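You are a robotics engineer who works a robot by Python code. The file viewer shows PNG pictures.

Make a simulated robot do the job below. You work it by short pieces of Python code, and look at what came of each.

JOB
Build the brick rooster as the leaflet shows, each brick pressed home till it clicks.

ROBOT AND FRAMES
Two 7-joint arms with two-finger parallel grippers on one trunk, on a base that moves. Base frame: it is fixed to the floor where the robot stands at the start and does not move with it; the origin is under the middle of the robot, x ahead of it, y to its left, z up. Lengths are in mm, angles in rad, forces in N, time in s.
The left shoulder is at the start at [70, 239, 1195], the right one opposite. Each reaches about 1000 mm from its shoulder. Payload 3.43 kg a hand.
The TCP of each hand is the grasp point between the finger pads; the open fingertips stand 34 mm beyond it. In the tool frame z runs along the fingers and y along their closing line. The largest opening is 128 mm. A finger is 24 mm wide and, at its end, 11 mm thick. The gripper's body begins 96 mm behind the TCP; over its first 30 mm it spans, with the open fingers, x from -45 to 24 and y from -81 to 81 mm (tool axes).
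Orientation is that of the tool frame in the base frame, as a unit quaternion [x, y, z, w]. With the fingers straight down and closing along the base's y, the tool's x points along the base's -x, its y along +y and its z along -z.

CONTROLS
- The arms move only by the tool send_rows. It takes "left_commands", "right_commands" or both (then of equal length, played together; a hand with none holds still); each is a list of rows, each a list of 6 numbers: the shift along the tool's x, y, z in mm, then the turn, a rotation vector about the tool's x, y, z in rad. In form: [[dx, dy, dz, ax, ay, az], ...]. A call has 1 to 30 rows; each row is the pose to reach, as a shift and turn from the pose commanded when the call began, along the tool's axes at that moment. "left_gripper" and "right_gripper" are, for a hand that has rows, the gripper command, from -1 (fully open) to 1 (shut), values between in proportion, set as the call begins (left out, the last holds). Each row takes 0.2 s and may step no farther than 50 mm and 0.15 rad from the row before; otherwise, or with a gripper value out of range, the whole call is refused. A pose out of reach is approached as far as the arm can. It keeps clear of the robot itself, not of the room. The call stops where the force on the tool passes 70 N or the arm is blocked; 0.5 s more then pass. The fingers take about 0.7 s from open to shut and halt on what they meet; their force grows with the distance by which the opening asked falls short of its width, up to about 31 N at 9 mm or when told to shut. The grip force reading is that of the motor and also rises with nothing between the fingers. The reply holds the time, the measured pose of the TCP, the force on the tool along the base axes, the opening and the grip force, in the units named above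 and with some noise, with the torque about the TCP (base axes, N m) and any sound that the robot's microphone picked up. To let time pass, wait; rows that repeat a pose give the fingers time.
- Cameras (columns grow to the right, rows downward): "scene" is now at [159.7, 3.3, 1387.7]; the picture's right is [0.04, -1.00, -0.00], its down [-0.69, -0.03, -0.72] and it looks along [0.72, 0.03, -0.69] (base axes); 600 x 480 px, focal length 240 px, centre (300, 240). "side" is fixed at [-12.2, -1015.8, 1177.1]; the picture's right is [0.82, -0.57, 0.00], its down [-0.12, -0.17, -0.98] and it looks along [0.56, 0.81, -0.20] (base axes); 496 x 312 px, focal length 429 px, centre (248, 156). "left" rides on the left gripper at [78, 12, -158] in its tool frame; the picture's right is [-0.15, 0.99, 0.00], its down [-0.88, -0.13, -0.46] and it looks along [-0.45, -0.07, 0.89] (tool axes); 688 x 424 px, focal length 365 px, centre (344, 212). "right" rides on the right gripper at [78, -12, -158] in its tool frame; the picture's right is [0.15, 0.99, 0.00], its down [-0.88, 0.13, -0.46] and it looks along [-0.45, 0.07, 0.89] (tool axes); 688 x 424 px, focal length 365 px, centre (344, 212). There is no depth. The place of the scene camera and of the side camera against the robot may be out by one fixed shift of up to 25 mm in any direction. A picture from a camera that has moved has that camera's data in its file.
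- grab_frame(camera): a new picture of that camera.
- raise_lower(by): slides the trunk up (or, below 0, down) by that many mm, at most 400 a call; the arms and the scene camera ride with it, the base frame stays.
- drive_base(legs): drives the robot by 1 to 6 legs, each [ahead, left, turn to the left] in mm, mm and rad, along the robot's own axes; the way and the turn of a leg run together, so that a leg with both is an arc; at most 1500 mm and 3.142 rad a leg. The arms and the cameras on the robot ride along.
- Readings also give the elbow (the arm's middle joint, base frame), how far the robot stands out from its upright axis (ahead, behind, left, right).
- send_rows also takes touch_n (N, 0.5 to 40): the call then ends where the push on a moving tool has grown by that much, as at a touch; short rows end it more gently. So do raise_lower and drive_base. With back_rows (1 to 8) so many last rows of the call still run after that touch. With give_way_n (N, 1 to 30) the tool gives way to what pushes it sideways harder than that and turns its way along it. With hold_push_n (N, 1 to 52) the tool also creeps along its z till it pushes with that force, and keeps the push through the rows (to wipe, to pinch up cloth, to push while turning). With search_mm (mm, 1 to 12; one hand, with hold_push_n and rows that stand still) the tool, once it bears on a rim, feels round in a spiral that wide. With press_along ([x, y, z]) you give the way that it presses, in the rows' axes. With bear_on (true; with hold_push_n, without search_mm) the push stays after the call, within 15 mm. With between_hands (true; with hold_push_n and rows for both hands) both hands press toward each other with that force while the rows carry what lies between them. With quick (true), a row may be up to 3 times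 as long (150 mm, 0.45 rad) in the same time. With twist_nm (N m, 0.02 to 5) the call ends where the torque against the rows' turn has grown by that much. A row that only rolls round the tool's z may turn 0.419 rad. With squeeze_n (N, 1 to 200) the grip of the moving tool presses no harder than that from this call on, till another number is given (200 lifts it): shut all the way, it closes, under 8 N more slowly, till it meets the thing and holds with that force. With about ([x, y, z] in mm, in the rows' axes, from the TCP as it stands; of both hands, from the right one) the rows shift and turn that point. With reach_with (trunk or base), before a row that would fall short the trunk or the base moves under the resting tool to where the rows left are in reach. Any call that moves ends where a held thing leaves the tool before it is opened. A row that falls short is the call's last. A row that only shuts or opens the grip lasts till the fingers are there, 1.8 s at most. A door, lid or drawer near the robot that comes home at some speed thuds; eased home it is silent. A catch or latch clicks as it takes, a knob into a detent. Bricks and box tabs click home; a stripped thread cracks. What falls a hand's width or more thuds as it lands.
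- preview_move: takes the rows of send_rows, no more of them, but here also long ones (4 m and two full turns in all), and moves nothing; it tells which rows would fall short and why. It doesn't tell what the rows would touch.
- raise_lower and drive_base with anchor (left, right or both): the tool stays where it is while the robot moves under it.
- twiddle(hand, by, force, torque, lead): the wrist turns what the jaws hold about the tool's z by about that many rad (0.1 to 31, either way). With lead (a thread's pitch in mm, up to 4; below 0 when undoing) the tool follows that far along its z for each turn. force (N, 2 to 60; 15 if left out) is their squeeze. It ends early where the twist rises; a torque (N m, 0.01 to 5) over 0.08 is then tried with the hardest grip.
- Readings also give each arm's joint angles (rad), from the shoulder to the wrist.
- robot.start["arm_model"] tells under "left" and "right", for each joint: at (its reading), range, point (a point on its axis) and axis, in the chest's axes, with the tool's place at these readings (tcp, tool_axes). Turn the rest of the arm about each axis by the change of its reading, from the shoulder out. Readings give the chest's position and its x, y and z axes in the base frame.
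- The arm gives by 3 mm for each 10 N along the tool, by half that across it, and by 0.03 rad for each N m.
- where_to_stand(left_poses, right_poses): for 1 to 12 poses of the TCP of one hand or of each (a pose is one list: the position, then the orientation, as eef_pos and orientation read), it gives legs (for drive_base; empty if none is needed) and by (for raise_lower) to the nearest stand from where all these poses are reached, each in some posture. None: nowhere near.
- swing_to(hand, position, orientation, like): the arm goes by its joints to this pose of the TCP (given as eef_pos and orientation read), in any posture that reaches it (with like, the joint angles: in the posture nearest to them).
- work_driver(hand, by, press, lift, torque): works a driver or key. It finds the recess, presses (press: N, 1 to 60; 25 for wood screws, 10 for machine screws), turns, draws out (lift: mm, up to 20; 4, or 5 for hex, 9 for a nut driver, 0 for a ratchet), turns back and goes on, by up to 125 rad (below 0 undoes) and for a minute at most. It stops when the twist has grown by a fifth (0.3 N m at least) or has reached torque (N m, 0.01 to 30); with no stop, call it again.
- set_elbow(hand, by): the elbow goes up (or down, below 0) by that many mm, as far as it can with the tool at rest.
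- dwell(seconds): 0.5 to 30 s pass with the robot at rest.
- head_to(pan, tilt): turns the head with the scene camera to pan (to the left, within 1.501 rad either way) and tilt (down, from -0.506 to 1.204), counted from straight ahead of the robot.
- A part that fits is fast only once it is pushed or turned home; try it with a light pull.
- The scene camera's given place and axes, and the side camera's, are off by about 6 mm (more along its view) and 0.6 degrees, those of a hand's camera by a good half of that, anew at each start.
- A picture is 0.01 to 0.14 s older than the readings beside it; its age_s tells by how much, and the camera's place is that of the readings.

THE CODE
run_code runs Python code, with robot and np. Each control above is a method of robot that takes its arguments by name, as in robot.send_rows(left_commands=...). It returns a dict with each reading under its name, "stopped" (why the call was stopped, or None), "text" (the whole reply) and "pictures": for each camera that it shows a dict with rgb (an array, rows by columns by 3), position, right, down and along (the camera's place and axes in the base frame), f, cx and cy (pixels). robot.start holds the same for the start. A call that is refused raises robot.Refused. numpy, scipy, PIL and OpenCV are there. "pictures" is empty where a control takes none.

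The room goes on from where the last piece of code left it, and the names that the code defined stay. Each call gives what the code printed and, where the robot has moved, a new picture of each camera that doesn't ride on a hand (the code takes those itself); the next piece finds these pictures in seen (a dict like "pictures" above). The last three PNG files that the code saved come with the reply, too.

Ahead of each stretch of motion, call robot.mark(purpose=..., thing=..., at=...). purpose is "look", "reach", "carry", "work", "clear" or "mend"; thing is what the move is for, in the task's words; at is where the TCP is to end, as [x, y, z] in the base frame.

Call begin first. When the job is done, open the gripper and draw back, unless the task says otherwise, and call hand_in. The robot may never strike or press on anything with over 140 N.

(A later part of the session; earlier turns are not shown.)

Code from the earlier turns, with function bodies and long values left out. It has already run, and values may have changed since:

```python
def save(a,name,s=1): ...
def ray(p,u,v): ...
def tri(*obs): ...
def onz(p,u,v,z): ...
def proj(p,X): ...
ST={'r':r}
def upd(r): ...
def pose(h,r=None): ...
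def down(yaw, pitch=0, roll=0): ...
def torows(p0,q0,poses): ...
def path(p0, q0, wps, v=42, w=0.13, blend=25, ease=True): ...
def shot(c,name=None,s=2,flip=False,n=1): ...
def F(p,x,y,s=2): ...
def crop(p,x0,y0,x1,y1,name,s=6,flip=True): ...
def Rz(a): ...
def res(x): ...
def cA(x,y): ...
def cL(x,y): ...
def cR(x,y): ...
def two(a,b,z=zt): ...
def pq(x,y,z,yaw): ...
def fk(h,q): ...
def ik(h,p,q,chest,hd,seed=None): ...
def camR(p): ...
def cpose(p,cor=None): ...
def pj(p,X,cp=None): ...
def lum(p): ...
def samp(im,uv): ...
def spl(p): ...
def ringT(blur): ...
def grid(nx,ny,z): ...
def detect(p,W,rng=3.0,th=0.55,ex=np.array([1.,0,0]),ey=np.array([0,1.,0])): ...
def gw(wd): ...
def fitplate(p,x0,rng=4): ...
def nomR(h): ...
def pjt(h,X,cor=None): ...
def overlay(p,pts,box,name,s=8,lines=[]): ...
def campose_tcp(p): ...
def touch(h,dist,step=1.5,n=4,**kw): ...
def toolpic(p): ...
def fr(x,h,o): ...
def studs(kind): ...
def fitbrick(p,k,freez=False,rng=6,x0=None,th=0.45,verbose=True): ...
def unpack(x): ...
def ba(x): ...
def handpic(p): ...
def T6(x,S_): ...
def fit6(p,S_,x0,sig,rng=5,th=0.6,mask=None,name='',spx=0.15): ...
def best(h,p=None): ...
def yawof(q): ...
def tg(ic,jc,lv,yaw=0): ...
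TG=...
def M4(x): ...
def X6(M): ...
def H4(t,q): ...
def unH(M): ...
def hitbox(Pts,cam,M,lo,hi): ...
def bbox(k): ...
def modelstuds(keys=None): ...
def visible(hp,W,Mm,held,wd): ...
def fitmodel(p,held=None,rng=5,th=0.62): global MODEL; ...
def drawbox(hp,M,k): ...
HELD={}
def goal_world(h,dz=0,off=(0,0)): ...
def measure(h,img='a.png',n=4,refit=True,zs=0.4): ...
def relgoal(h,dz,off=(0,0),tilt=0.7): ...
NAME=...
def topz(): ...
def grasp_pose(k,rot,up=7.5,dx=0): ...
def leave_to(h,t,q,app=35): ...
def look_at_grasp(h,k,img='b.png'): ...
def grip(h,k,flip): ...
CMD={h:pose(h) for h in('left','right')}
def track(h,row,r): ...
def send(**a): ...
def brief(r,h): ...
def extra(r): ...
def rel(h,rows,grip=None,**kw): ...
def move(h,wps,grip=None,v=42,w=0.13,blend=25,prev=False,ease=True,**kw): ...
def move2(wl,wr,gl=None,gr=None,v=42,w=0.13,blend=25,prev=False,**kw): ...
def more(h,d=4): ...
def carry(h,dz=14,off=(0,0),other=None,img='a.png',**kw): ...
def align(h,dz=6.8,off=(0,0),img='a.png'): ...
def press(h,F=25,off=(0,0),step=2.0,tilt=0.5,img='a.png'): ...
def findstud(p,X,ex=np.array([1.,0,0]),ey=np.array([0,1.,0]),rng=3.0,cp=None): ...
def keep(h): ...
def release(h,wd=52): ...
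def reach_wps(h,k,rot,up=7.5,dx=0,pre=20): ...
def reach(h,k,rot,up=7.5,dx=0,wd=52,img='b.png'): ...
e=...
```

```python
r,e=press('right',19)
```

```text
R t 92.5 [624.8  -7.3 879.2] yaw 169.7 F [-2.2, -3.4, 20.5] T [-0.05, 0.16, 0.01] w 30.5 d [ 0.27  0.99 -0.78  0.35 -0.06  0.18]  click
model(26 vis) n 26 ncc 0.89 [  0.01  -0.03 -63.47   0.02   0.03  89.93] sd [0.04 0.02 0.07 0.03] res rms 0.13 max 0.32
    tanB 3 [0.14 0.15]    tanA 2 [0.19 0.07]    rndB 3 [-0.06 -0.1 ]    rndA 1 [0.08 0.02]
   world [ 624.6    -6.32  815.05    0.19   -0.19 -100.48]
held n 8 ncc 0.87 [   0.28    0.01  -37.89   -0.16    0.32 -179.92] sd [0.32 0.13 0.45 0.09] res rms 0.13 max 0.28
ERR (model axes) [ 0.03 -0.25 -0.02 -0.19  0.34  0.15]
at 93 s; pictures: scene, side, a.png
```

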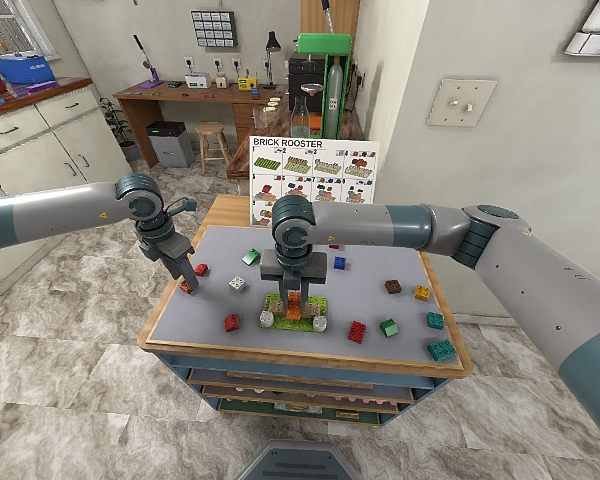

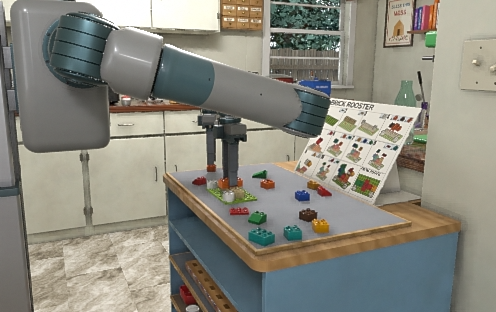

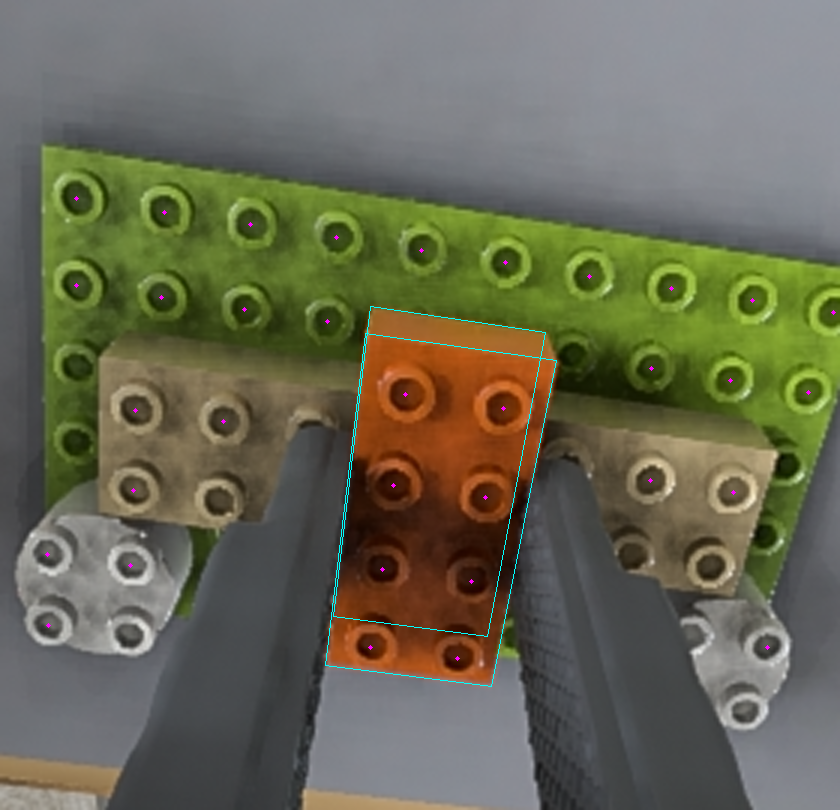

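```python
release('right')
x=reach('right','brown',0)
```

```text
R t 93.2 [624.8  -7.3 879.3] yaw 169.7 F [0.0, -1.6, 3.0] T [0.08, 0.03, 0.0] w 30.5 d [ 0.27  0.99 -0.78  0.35 -0.06  0.18]  
R t 93.7 [624.7  -5.4 877.8] yaw 169.7 F [0.12, -0.12, 1.11] T [-0.01, 0.02, 0.01] w 52.3 d [ 0.21  1.3  -0.38 -0.18 -0.23  0.28]  
R t 98.3 [ 671.9 -283.3  872.5] yaw -87.1 F [-0.8, -0.4, 0.4] T [-0.01, -0.01, 0.01] w 52.3 d [ 0.22  0.06  0.65  0.17 -0.16 -0.02]  
at grasp n 4 ncc 0.90 [  1.34   0.56 -57.18  -0.17  -0.09   0.13] sd [0.23 0.1  0.48 0.23] res rms 0.04 max 0.06
at 98 s; pictures: scene, side, b.png
```

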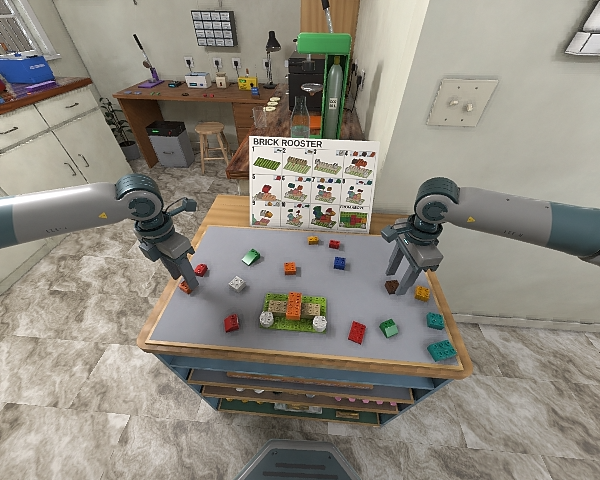

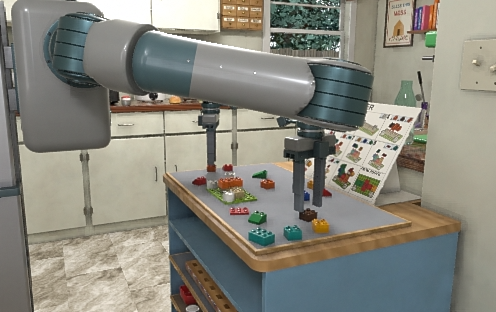

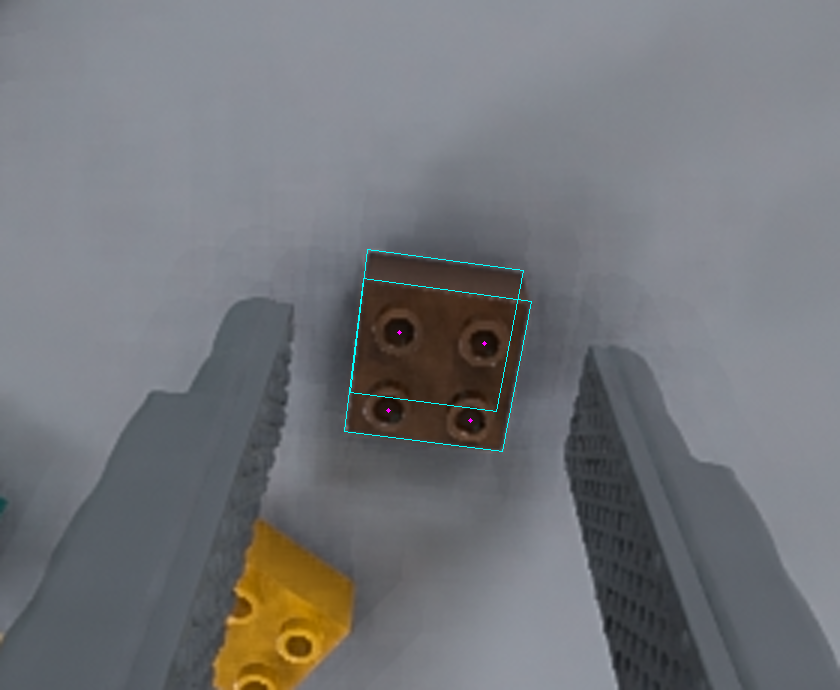

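```python
grip('right','brown',0)
print(HELD, yawof(goal_world('right')[1]))
e=carry('right',dz=31,off=(-3,0),img=None)
if np.abs(e[:2]).max()<8: e=align('right',off=(-2.5,0))
```

```text
R t 99.1 [ 671.4 -284.4  850.8] yaw -87.1 F [-0.5, -0.1, -0.3] T [0.03, 0.0, 0.02] w 52.3 d [-0.98  0.24 -0.53  0.13 -0.13 -0.15]  
pre-close n 4 ncc 0.89 [ -0.71   0.23 -36.51  -0.04  -0.02   0.07] sd [0.17 0.09 0.31 0.22] res rms 0.08 max 0.15
R t 100.5 [ 671.2 -284.6  850.4] yaw -87.1 F [0.25, 0.02, 0.25] T [0.0, -0.03, 0.04] w 30.3 d [-0.93 -0.02 -0.8   0.19 -0.02 -0.12]  
{'right': ('brown', array([ -0.71,   0.  , -36.51,   0.  ,   0.  ,   0.  ]), 0)} -100.46839432233307
R t 103.8 [629.5  27.4 907.8] yaw -100.6 F [0.5, -0.8, -0.1] T [-0.02, -0.04, -0.02] w 30.3 d [-1.12 -0.24 -0.66  0.01  0.16 -0.16]  
model(23 vis) n 23 ncc 0.87 [ 34.09   2.56 -93.03   0.46   0.13   0.03] sd [0.07 0.06 0.13 0.03] res rms 0.16 max 0.46
    tanB 2 [-0.14  0.08]    tanA 4 [-0.07  0.06]    rndB 4 [0.19 0.01]    or24 2 [-0.11 -0.05]
   world [ 625.9    -6.74  815.71    0.27    0.11 -100.59]
held n 4 ncc 0.80 [ -0.07   0.1  -36.52  -0.08  -0.31  -0.05] sd [0.27 0.13 0.35 0.19] res rms 0.09 max 0.16
ERR (model axes) [-2.29 -1.98 30.85 -0.54 -0.43 -0.09]
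R t 105.0 [631.4  27.6 883.7] yaw -100.4 F [-0.6, -0.8, 0.1] T [-0.03, -0.01, -0.03] w 30.3 d [-0.98  0.15 -0.57 -0.12 -0.21  0.02]  
model(21 vis) n 21 ncc 0.86 [ 34.35  -0.73 -69.93   0.05   0.1   -0.01] sd [0.06 0.06 0.11 0.04] res rms 0.21 max 0.91
    tanB 2 [ 0.19 -0.55]    tanA 2 [-0.08  0.07]    rndB 4 [0.05 0.19]    or24 4 [-0.13 -0.02]
   world [ 625.77   -6.85  815.08    0.39    0.02 -100.48]
held n 4 ncc 0.83 [  0.13   0.09 -36.48  -0.05  -0.61  -0.13] sd [0.31 0.13 0.36 0.2 ] res rms 0.13 max 0.20
ERR (model axes) [-2.28  0.85  7.79 -0.09 -0.72 -0.12]
at 105 s; pictures: scene, side, a.png
```

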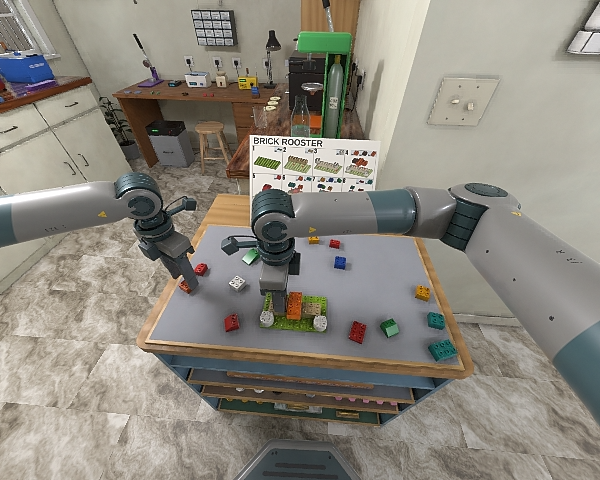

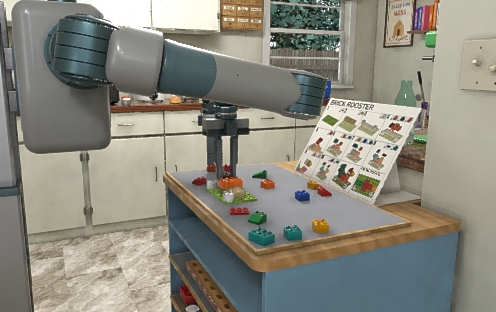

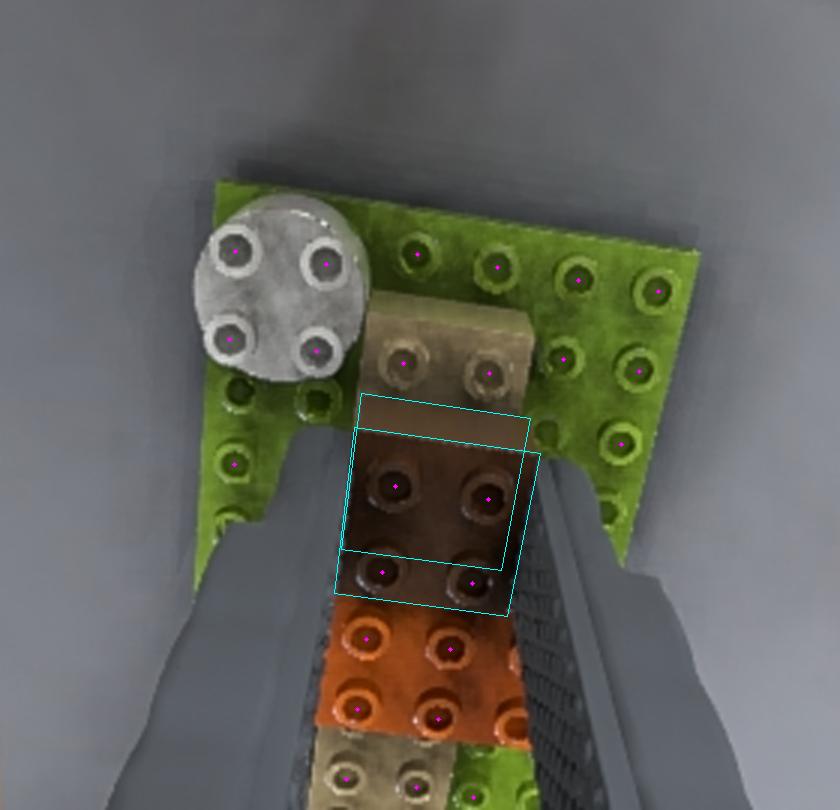

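```python
r,e=press('right',18,off=(-0.2,0))
```

```text
R t 107.1 [631.9  25.1 875.2] yaw -100.6 F [-1.1, -5.1, 21.5] T [-0.1, 0.07, 0.01] w 30.3 d [-0.98  0.15 -0.57 -0.12 -0.21  0.02]  click
model(18 vis) n 18 ncc 0.87 [ 31.63   0.08 -61.69  -0.16   0.11   0.04] sd [0.08 0.1  0.15 0.06] res rms 0.17 max 0.49
    tanB 2 [-0.   -0.37]    rndB 4 [0.09 0.17]    or24 4 [-0.13 -0.  ]
   world [ 626.25   -6.15  814.91    0.17    0.03 -100.52]
held n 4 ncc 0.83 [  0.09   0.09 -36.64  -0.04  -0.41  -0.14] sd [0.4  0.13 0.6  0.2 ] res rms 0.11 max 0.20
ERR (model axes) [ 0.41 -0.03 -0.62  0.11 -0.52 -0.18]
at 107 s; pictures: scene, side, a.png
```

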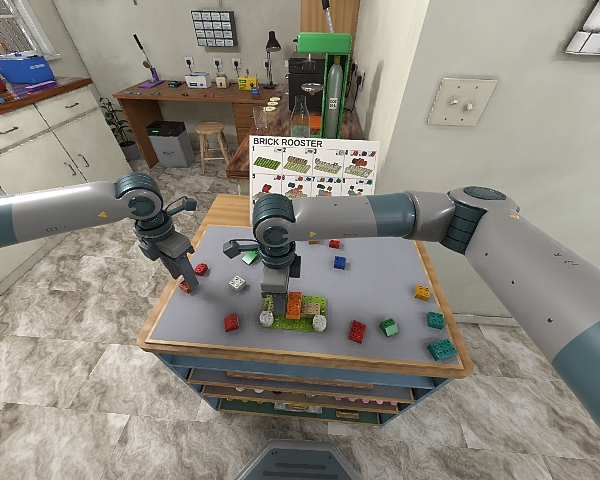

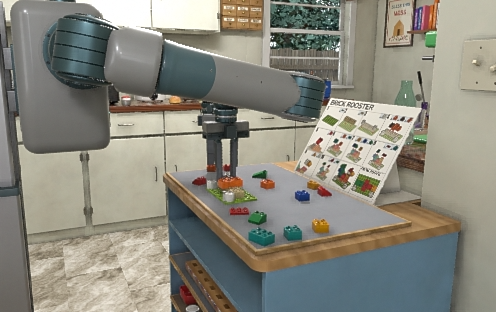

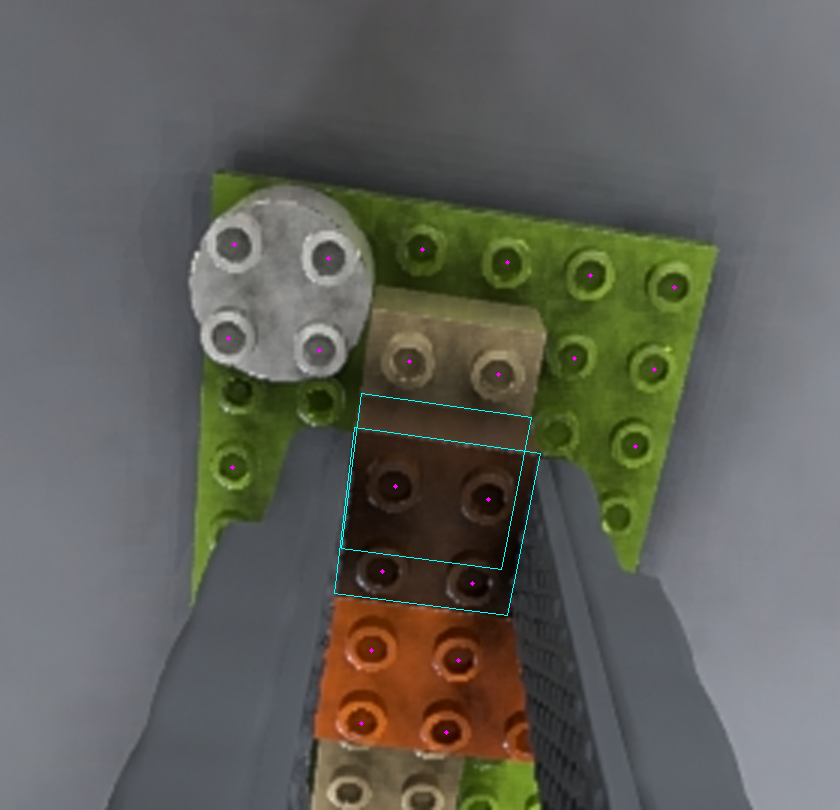

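```python
release('right')
x=reach('right','rsA',0,up=7.0)
x=look_at_grasp('left','orB',None)
robot.mark(purpose='reach',thing=NAME['orB'],at=list(grasp_pose('orB',270)[0]))
grip('left','orB',-90)
print(HELD, yawof(goal_world('left')[1]))
e=carry('left',dz=31,off=(3,0),img=None)
if np.abs(e[:2]).max()<8: e=align('left',off=(2.5,0))
```

```text
R t 107.8 [631.9  25.1 875.2] yaw -100.6 F [-0.5, -1.1, 4.2] T [-0.03, -0.05, 0.04] w 30.3 d [-0.98  0.15 -0.57 -0.12 -0.21  0.02]  
R t 108.7 [632.   24.8 875.4] yaw -100.5 F [0.13, 0.07, -0.19] T [0.03, -0.01, -0.01] w 52.5 d [ 1.09 -0.14 -1.65 -0.23 -0.16 -0.26]  
R t 111.9 [ 853.6 -155.4  871.3] yaw -21.0 F [0.1, -0.7, 0.2] T [-0.02, 0.04, -0.03] w 52.5 d [ 0.1   2.06 -0.05 -0.05  0.36 -0.01]  
at grasp n 2 ncc 0.92 [  1.04  -0.96 -57.08   0.25  -0.27  -0.32] sd [0.24 0.13 0.56 0.45] res rms 0.03 max 0.05
at grasp n 4 ncc 0.89 [  1.47  -0.16 -57.26  -0.29   0.05  89.18] sd [0.24 0.1  0.51 0.25] res rms 0.12 max 0.19
L t 112.8 [725.5 279.2 851.9] yaw 142.9 F [-0.2, 0.5, -0.3] T [0.0, -0.01, 0.0] w 52.2 d [-1.04  2.02  0.55 -0.22  0.   -0.03]  
pre-close n 4 ncc 0.87 [  -1.09   -0.09  -36.66   -0.04    0.04 -269.52] sd [0.18 0.1  0.33 0.23] res rms 0.14 max 0.34
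L t 113.8 [725.5 278.8 851.5] yaw 142.9 F [-0.25, 0.02, 0.19] T [0.01, 0.02, 0.01] w 30.4 d [-0.78  1.11  0.01 -0.14  0.11 -0.02]  
{'left': ('orB', array([  -1.09,    0.  ,  -36.66,    0.  ,    0.  , -270.  ]), -90)} 79.49101228550907
L t 117.1 [619.5 -41.8 928.8] yaw 79.6 F [0.3, 0.0, 0.1] T [0.01, 0.04, 0.02] w 30.4 d [-0.17 -2.07  0.99  0.18  0.15  0.12]  
model(21 vis) n 20 ncc 0.85 [  38.09   -0.09 -113.41    0.4    -0.13  180.03] sd [0.08 0.07 0.15 0.04] res rms 0.20 max 0.73
    tanA 2 [ 0.15 -0.  ]    rndA 4 [-0.13  0.06]    brown 3 [0.02 0.02]
   world [ 626.7    -3.79  815.73    0.17    0.03 -100.37]
held n 4 ncc 0.89 [  -0.76    0.05  -36.65   -0.22   -0.18 -270.12] sd [0.23 0.19 0.35 0.2 ] res rms 0.13 max 0.18
ERR (model axes) [ 7.03  0.37 31.88 -0.35 -0.57 -0.15]
L t 118.3 [622.4 -36.6 903.1] yaw 79.6 F [-0.1, 1.0, 0.5] T [0.0, 0.0, -0.01] w 30.4 d [ 2.29 -0.89  0.13  0.24 -0.18 -0.05]  
model(21 vis) n 21 ncc 0.85 [ 32.12   1.71 -86.86  -0.08  -0.14 180.  ] sd [0.08 0.08 0.12 0.05] res rms 0.23 max 0.78
    tanA 2 [ 0.18 -0.47]    rndA 4 [-0.17  0.07]    or24 2 [0.02 0.19]    brown 4 [-0.01  0.02]
   world [ 627.06   -4.47  815.53    0.19    0.05 -100.38]
held n 4 ncc 0.88 [  -0.76    0.07  -36.71   -0.22   -0.2  -270.17] sd [0.23 0.19 0.35 0.21] res rms 0.14 max 0.21
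ERR (model axes) [ 1.01  1.57  5.27 -0.36 -0.12 -0.18]
at 118 s; pictures: scene, side, b.png, a.png
```

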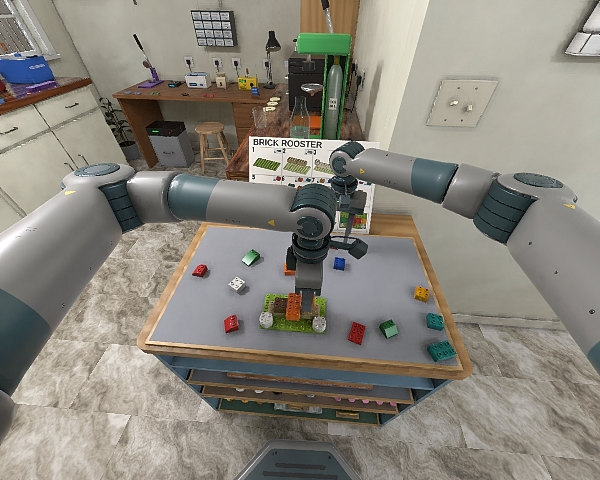

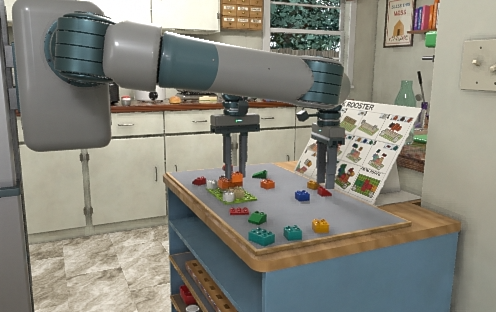

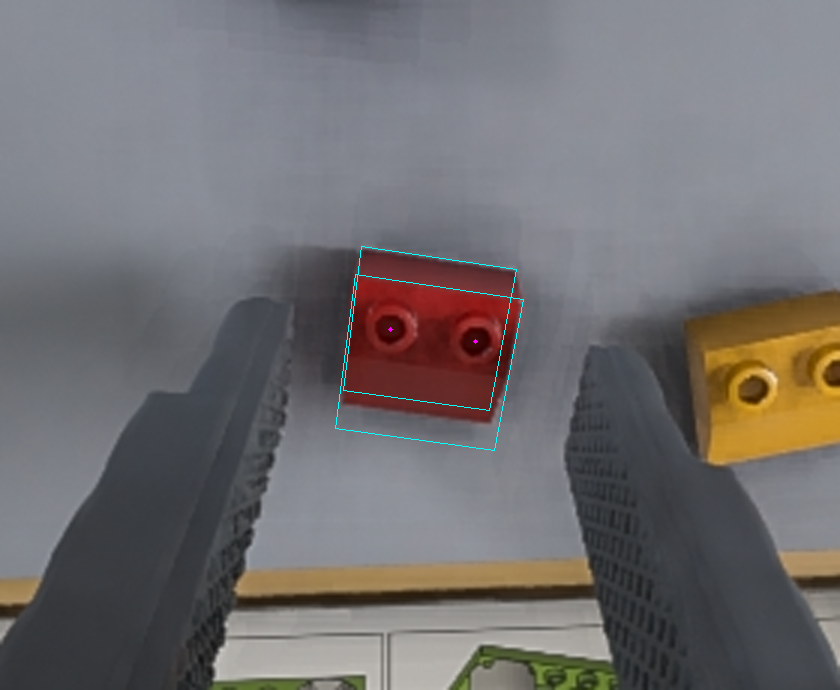

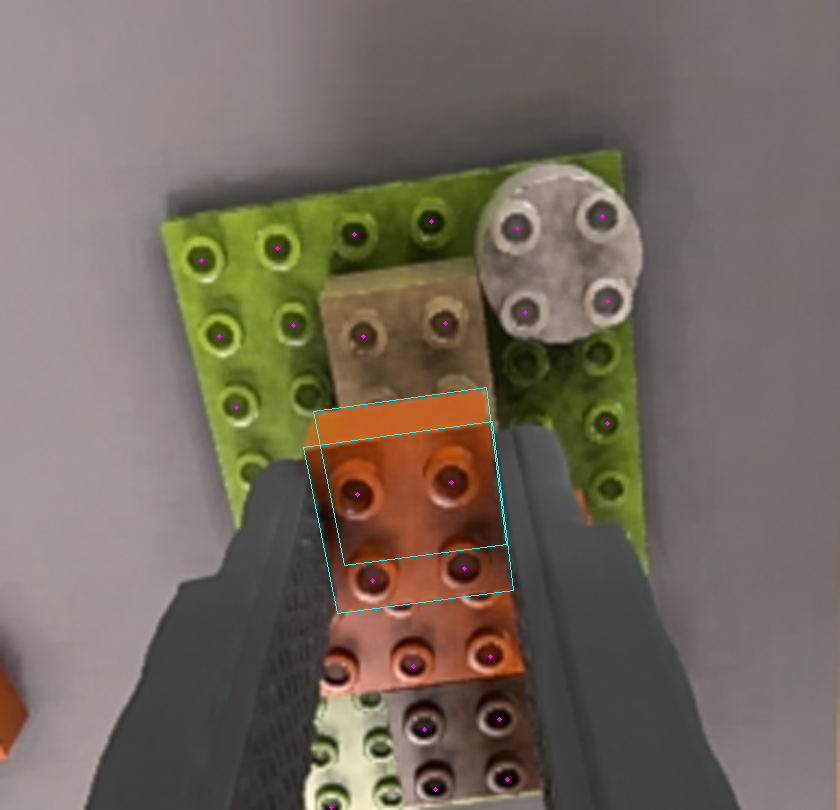

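```python
TG['orA'],TG['orB']=TG['orB'],TG['orA']
e=measure('left',img=None)
e=align('left',off=(2.5,0))
```

```text
model(21 vis) n 21 ncc 0.85 [ 32.12   1.71 -86.86  -0.07  -0.14 180.  ] sd [0.08 0.08 0.12 0.05] res rms 0.23 max 0.78
    tanA 2 [ 0.17 -0.47]    rndA 4 [-0.17  0.07]    or24 2 [0.03 0.19]    brown 4 [-0.01  0.02]
   world [ 627.06   -4.47  815.53    0.19    0.05 -100.38]
held n 4 ncc 0.88 [  -0.77    0.07  -36.7    -0.22   -0.2  -270.17] sd [0.23 0.19 0.35 0.21] res rms 0.14 max 0.21
ERR (model axes) [ 1.01  1.57 24.48 -0.36 -0.12 -0.17]
L t 119.6 [619.6 -37.  884.2] yaw 80.2 F [-0.4, -0.6, -1.1] T [-0.01, 0.01, 0.0] w 30.4 d [ 0.61  0.11 -1.12  0.37 -0.22  0.36]  
model(20 vis) n 20 ncc 0.86 [ 33.2   -0.52 -68.79  -0.07  -0.13 179.54] sd [0.08 0.09 0.13 0.05] res rms 0.36 max 1.38
    tanA 2 [ 0.35 -1.3 ]    rndA 4 [-0.09  0.05]    or24 4 [-0.04  0.18]    brown 2 [ 0.   -0.05]
   world [ 626.16   -4.85  815.73    0.16    0.09 -100.34]
held n 4 ncc 0.86 [  -0.75    0.07  -36.69   -0.25   -0.22 -270.15] sd [0.23 0.2  0.35 0.21] res rms 0.15 max 0.25
ERR (model axes) [ 2.02 -0.35  6.43 -0.38 -0.16  0.32]
at 120 s; pictures: scene, side, a.png
```

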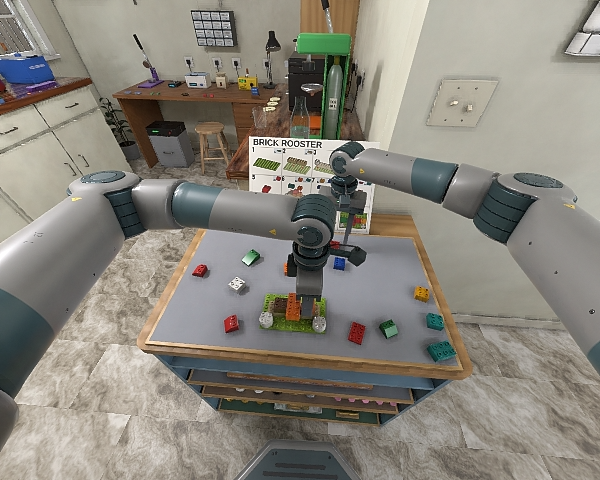

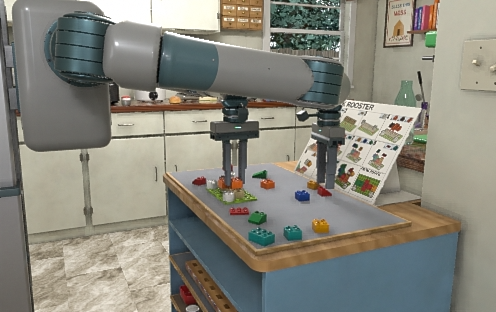

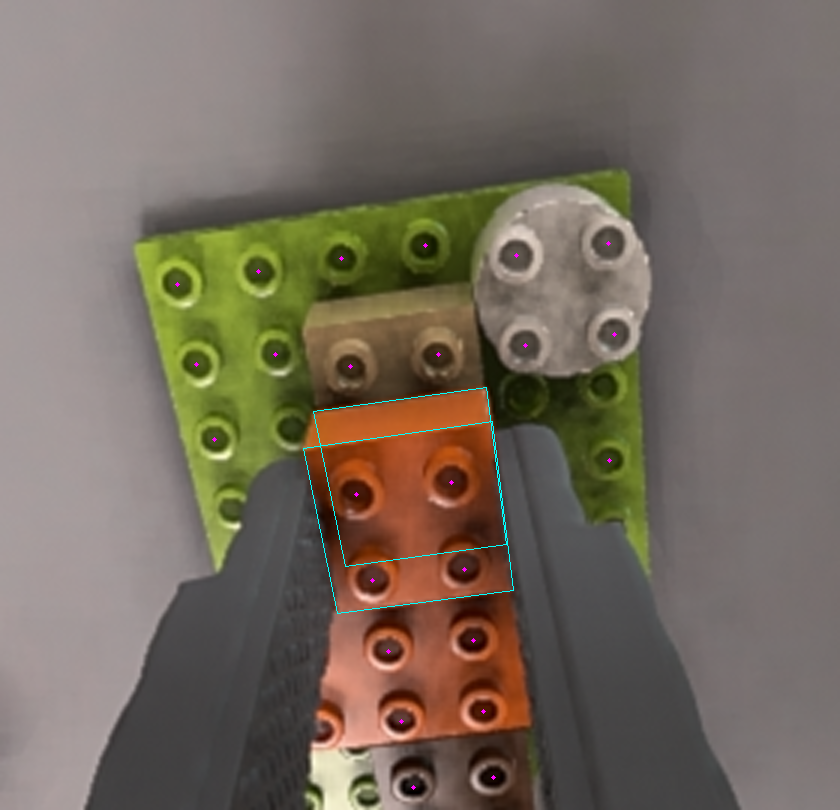

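```python
r,e=press('left',18,off=(0.3,0))
```

```text
L t 121.7 [619.6 -35.  878.1] yaw 79.5 F [1.1, 1.6, 20.1] T [0.24, 0.11, -0.05] w 30.4 d [ 0.61  0.11 -1.12  0.37 -0.22  0.36]  click
model(20 vis) n 20 ncc 0.86 [  31.07    0.1   -61.82   -0.17    0.13 -179.97] sd [0.08 0.08 0.13 0.05] res rms 0.29 max 1.01
    tanA 2 [ 0.21 -0.98]    rndA 4 [-0.15  0.07]    or24 4 [0.   0.15]    brown 2 [-0.04 -0.01]
   world [ 626.     -5.07  814.95    0.09   -0.09 -100.5 ]
held n 4 ncc 0.88 [  -0.71    0.04  -36.87   -0.19   -0.19 -270.19] sd [0.32 0.2  0.58 0.2 ] res rms 0.12 max 0.17
ERR (model axes) [-0.27 -0.03 -0.58 -0.06 -0.02 -0.22]
at 122 s; pictures: scene, side, a.png
```

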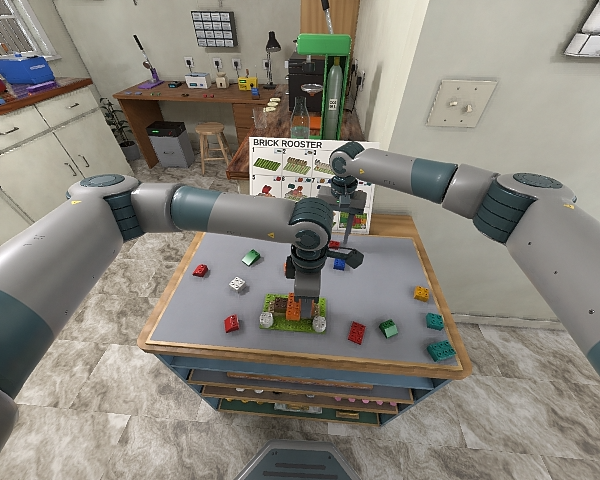

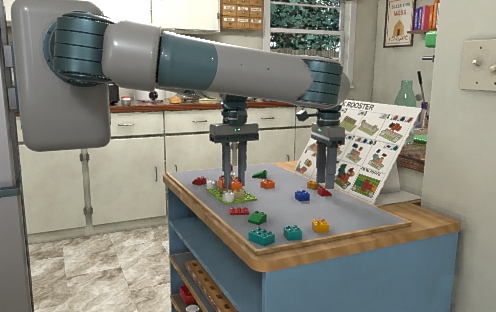

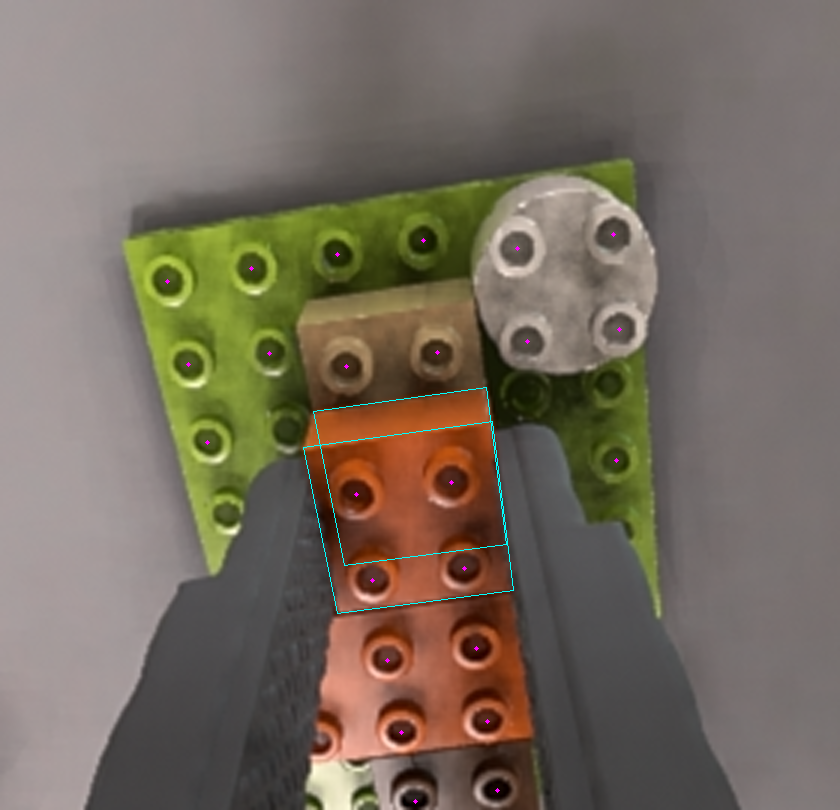

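```python
release('left')
x=reach('left','rsC',0,up=7.0)
```

```text
L t 122.5 [619.7 -35.  878.1] yaw 79.5 F [-0.7, 0.4, 0.4] T [0.06, -0.07, 0.02] w 30.4 d [-0.32  0.24 -0.59 -0.19 -0.14 -0.13]  
L t 123.0 [619.7 -35.2 878.4] yaw 79.5 F [0.06, -0.21, 0.16] T [0.02, -0.01, -0.01] w 52.2 d [-0.24 -0.02 -0.15 -0.15 -0.11 -0.02]  
L t 125.6 [609.1 148.9 870.6] yaw 102.8 F [-0.1, -0.6, 0.0] T [-0.01, 0.03, -0.01] w 52.2 d [ 1.39  0.8  -0.75 -0.16 -0.02 -0.16]  
at grasp n 2 ncc 0.85 [  1.4    0.51 -55.59  -0.06  -0.11  -0.22] sd [0.24 0.13 0.55 0.44] res rms 0.03 max 0.04
at 126 s; pictures: scene, side, b.png
```

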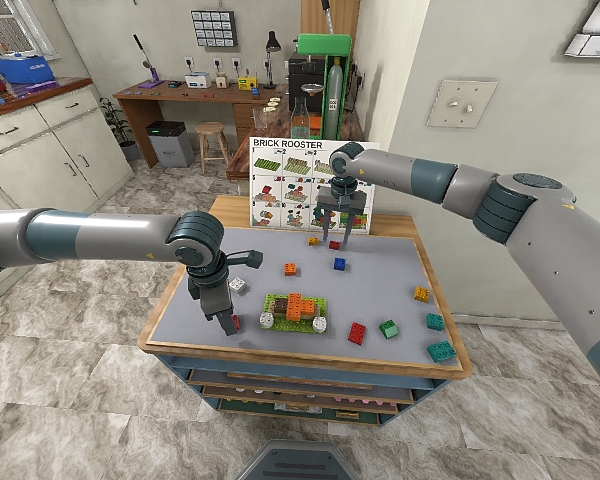

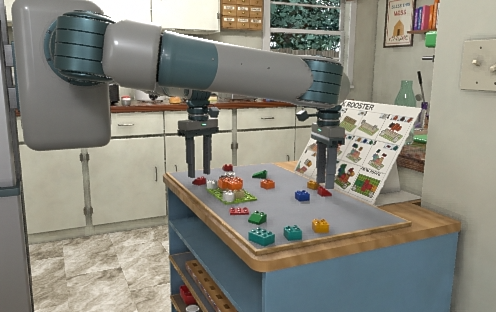

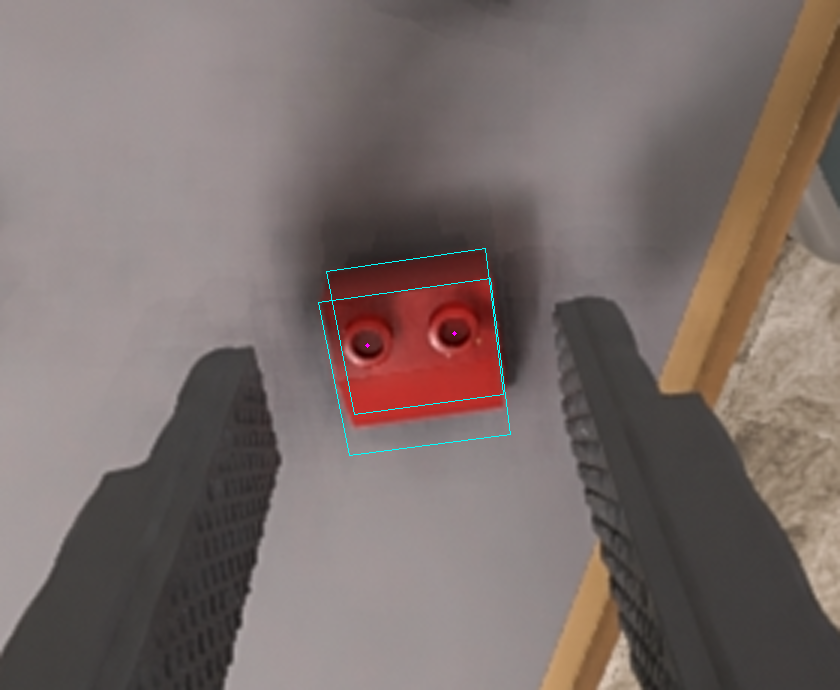

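```python
grip('left','rsC',0)
print(HELD, yawof(goal_world('left')[1]), goal_world('left')[0])
e=carry('left',dz=16,img=None)
if np.abs(e[:2]).max()<7: e=align('left')
```

```text
L t 126.5 [607.6 149.4 851.1] yaw 102.8 F [0.0, -0.3, -0.2] T [0.0, 0.0, -0.02] w 52.2 d [ 0.35 -0.14 -0.47 -0.22  0.06  0.09]  
pre-close n 2 ncc 0.81 [  0.43  -0.36 -35.97  -0.     0.    -0.02] sd [0.18 0.12 0.33 0.38] res rms 0.02 max 0.03
L t 127.6 [607.6 149.1 851.1] yaw 102.8 F [-0.27, 0.07, 0.02] T [0.01, 0.02, -0.05] w 30.6 d [ 0.26 -0.4  -0.35  0.15  0.08  0.14]  
{'left': ('rsC', array([  0.43,   0.  , -35.97,   0.  ,   0.  ,   0.  ]), 0)} 169.56778635881238 [610.94  -2.08 896.12]
L t 131.1 [611.8  -2.3 913. ] yaw 169.4 F [0.4, 0.8, 0.7] T [-0.01, 0.0, 0.03] w 30.6 d [ 0.86 -0.22  0.88 -0.    0.   -0.12]  
model(37 vis) n 37 ncc 0.89 [-14.14   0.17 -98.03   0.28  -0.13  90.06] sd [0.03 0.03 0.08 0.02] res rms 0.17 max 0.74
    tanA 2 [ 0.57 -0.03]    rndB 3 [-0.02 -0.16]    rndA 4 [ 0.12 -0.11]    or24 4 [-0.09  0.06]    brown 3 [0.05 0.  ]    orB 3 [0.15 0.04]
   world [ 624.95   -5.02  815.05    0.24   -0.18 -100.46]
held n 2 ncc 0.82 [  0.47  -0.23 -36.19  -0.03  -0.04   0.18] sd [0.3  0.16 0.43 0.27] res rms 0.17 max 0.24
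ERR (model axes) [-0.28  1.69 17.11 -0.16 -0.32  0.12]
L t 131.9 [608.2  -2.4 901.4] yaw 169.4 F [0.1, 0.4, -0.7] T [0.02, 0.02, -0.01] w 30.6 d [-1.23 -0.28 -0.62  0.15  0.19  0.02]  
model(36 vis) n 36 ncc 0.89 [-17.01  -0.01 -87.36   0.29  -0.1   90.07] sd [0.03 0.02 0.07 0.02] res rms 0.18 max 0.71
    tanA 2 [0.6  0.08]    rndB 3 [-0.03 -0.16]    rndA 4 [ 0.1 -0.1]    or24 4 [-0.17  0.03]    brown 3 [ 0.03 -0.05]    orB 3 [0.19 0.06]
   world [ 624.74   -5.23  814.06    0.2    -0.03 -100.43]
held n 2 ncc 0.82 [  0.5   -0.24 -36.18  -0.05  -0.04   0.24] sd [0.3  0.16 0.42 0.29] res rms 0.18 max 0.24
ERR (model axes) [-0.16 -1.25  6.46 -0.15 -0.33  0.18]
at 132 s; pictures: scene, side, a.png
```

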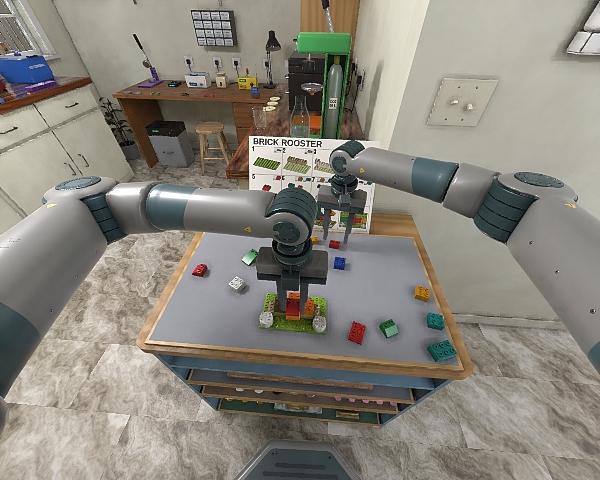

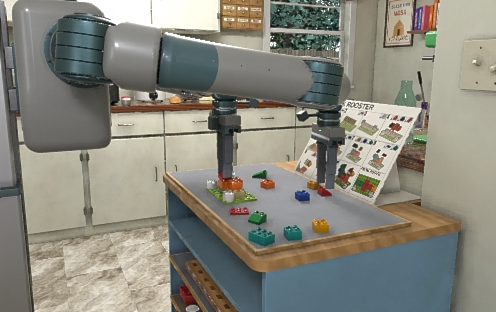

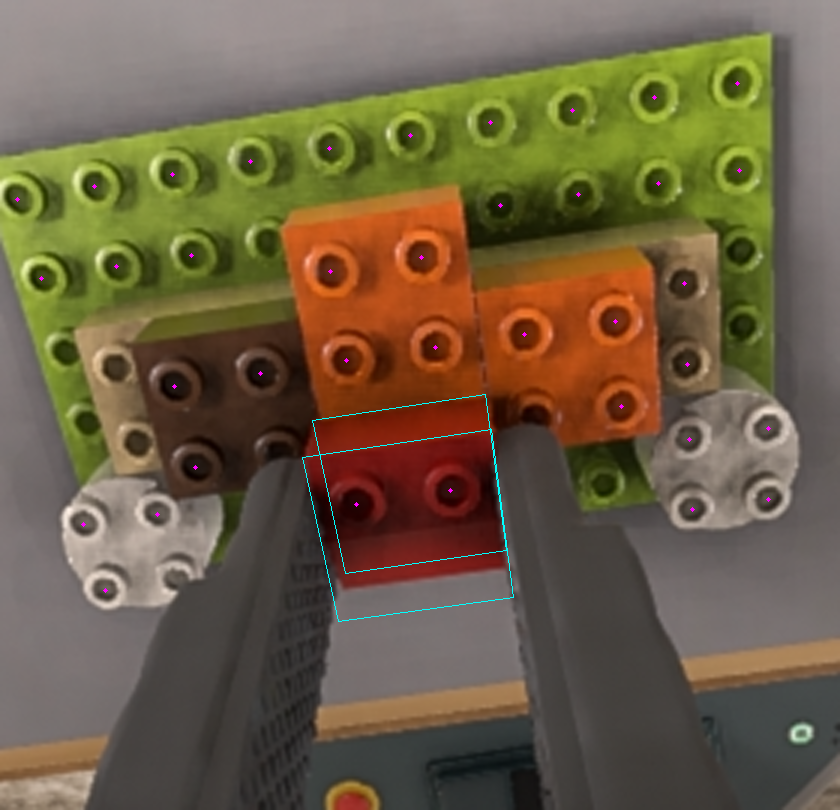

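```python
r,e=press('left',17)
```

```text
L t 133.9 [610.1  -1.6 894.9] yaw 169.4 F [-1.6, 1.5, 18.3] T [0.03, -0.03, 0.04] w 30.6 d [-1.23 -0.28 -0.62  0.15  0.19  0.02]  click
model(36 vis) n 36 ncc 0.88 [-15.6   -0.34 -80.04  -0.14   0.05  89.95] sd [0.03 0.02 0.07 0.02] res rms 0.18 max 0.77
    tanA 2 [0.51 0.02]    rndB 3 [ 0.   -0.19]    rndA 4 [ 0.11 -0.08]    or24 4 [ 0.01 -0.04]    brown 3 [-0.07  0.  ]    orB 3 [0.15 0.17]
   world [ 625.22   -4.62  814.82    0.15    0.03 -100.52]
held n 2 ncc 0.85 [  0.92  -0.32 -37.28  -0.04  -0.02   0.2 ] sd [0.49 0.17 1.07 0.27] res rms 0.13 max 0.17
ERR (model axes) [-0.01 -0.63 -2.08  0.01  0.12  0.25]
at 134 s; pictures: scene, side, a.png
```

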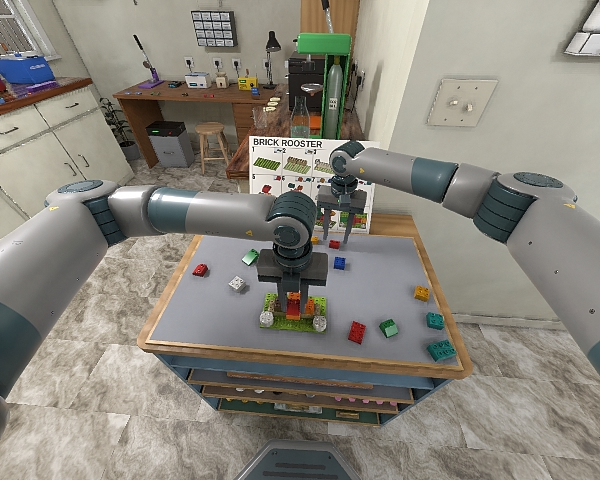

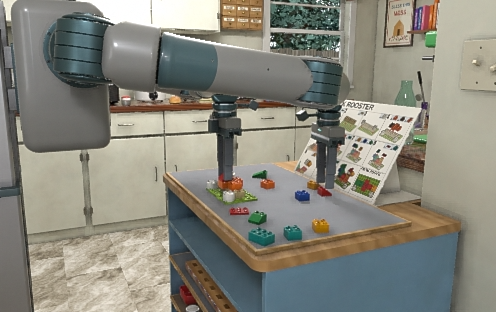

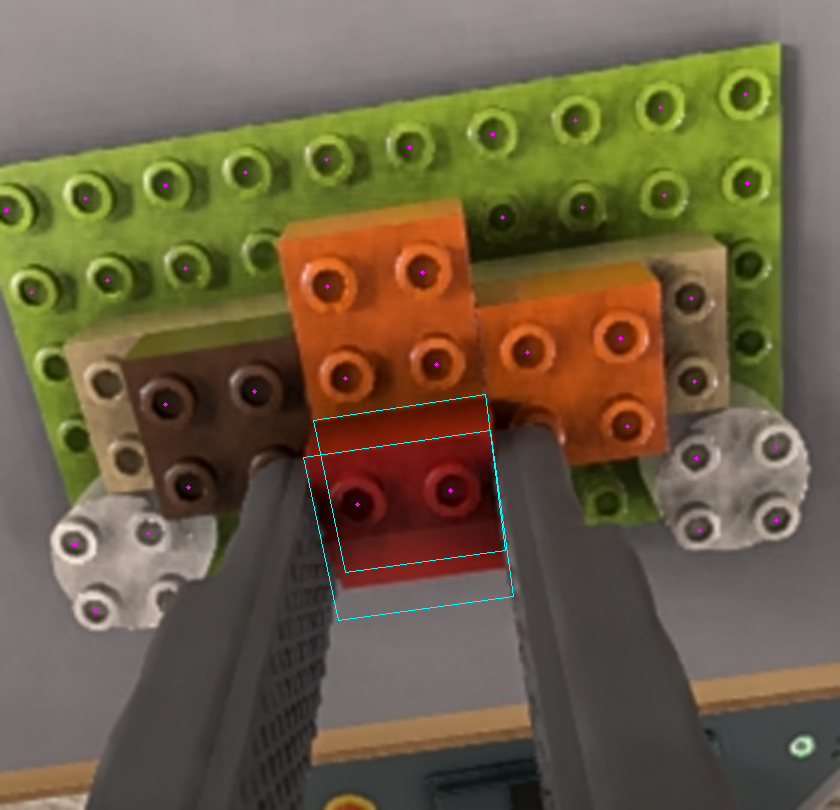

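```python
release('left')
p0,q0=CMD['left']
robot.mark(purpose='clear',thing=NAME['rsC'],at=[745,300,920])
r=move('left',[(p0+[0,0,42],q0),((745,300,920),down(140.4))],blend=16)
x=look_at_grasp('right','rsA',None)
robot.mark(purpose='reach',thing=NAME['rsA'],at=list(grasp_pose('rsA',0,7.0)[0]))
grip('right','rsA',0)
print(HELD, yawof(goal_world('right')[1]), goal_world('right')[0])
e=carry('right',dz=31,off=(0,3),img=None)
if np.abs(e[:2]).max()<8 and abs(e[2]-31)<5: e=align('right',off=(0,2.5))
```

```text
L t 134.6 [610.3  -1.6 895. ] yaw 169.4 F [-1.7, -0.2, 3.3] T [0.01, -0.11, 0.01] w 30.6 d [-1.23 -0.28 -0.62  0.15  0.19  0.02]  
L t 135.5 [610.5  -1.5 895.3] yaw 169.4 F [-0.09, 0.34, -0.09] T [0.0, 0.01, -0.02] w 52.5 d [0.4  0.86 0.15 0.04 0.01 0.19]  
L t 138.7 [743.7 298.9 920. ] yaw 140.6 F [0.1, -0.2, -0.2] T [0.01, 0.01, 0.0] w 52.5 d [-1.3  -1.1   0.    0.29  0.14  0.19]  
at grasp n 2 ncc 0.92 [  0.68  -0.67 -57.11   0.3   -0.17   0.01] sd [0.23 0.13 0.56 0.45] res rms 0.03 max 0.04
R t 139.6 [ 854.9 -157.1  849. ] yaw -21.2 F [0.3, 0.5, 0.0] T [0.01, -0.01, -0.02] w 52.5 d [ 1.    0.72 -1.23 -0.15  0.31 -0.24]  
pre-close n 2 ncc 0.91 [ -0.13   0.65 -35.93   0.01   0.    -0.18] sd [0.18 0.12 0.34 0.39] res rms 0.05 max 0.07
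R t 140.1 [ 854.5 -157.   848.7] yaw -21.1 F [-0.36, 0.16, 0.07] T [-0.02, -0.02, 0.0] w 30.7 d [ 0.35  0.64 -1.22 -0.26  0.15 -0.08]  
{'right': ('rsA', array([ -0.13,   0.  , -35.93,   0.  ,   0.  ,   0.  ]), 0)} -10.481938041891079 [641.06  -7.79 896.08]
R t 142.5 [643.3  -8.5 926. ] yaw -10.3 F [-0.1, 0.0, -0.4] T [0.03, -0.03, -0.02] w 30.7 d [-0.71 -0.16 -1.08  0.01  0.11  0.16]  
model(36 vis) n 36 ncc 0.85 [ -16.44    0.2  -111.3     0.11    0.16  -90.13] sd [0.04 0.03 0.1  0.02] res rms 0.30 max 1.11
    tanA 2 [-0.32 -0.03]    rndB 4 [-0.07  0.2 ]    rndA 4 [0.15 0.24]    brown 4 [0.54 0.14]    orB 4 [-0.17 -0.24]    rsC 2 [-0.02 -0.  ]
   world [ 627.16   -5.18  815.14    0.09    0.1  -100.42]
held n 2 ncc 0.83 [  0.6   -0.11 -36.14   0.02  -0.02  -0.11] sd [0.3  0.16 0.42 0.25] res rms 0.16 max 0.23
ERR (model axes) [ 0.07  1.19 30.33 -0.14  0.09  0.02]
R t 143.9 [645.5  -9.9 903.8] yaw -10.3 F [-0.4, 0.1, 0.4] T [-0.01, -0.02, -0.02] w 30.7 d [ 0.36 -1.37  0.52 -0.05  0.14  0.14]  
model(34 vis) n 34 ncc 0.86 [-18.26   0.05 -88.96   0.16   0.15 -90.2 ] sd [0.04 0.03 0.08 0.02] res rms 0.30 max 1.05
    tanA 2 [-0.46 -0.3 ]    rndB 4 [-0.04  0.22]    rndA 4 [0.08 0.27]    brown 3 [0.5  0.11]    orB 3 [-0.22 -0.32]    rsC 2 [0.08 0.  ]
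   world [ 627.68   -6.    815.18    0.13    0.08 -100.52]
held n 2 ncc 0.83 [  0.57  -0.13 -36.11   0.02  -0.02  -0.08] sd [0.29 0.15 0.41 0.25] res rms 0.12 max 0.18
ERR (model axes) [-0.03  2.98  8.   -0.14  0.14  0.12]
at 144 s; pictures: scene, side, a.png
```

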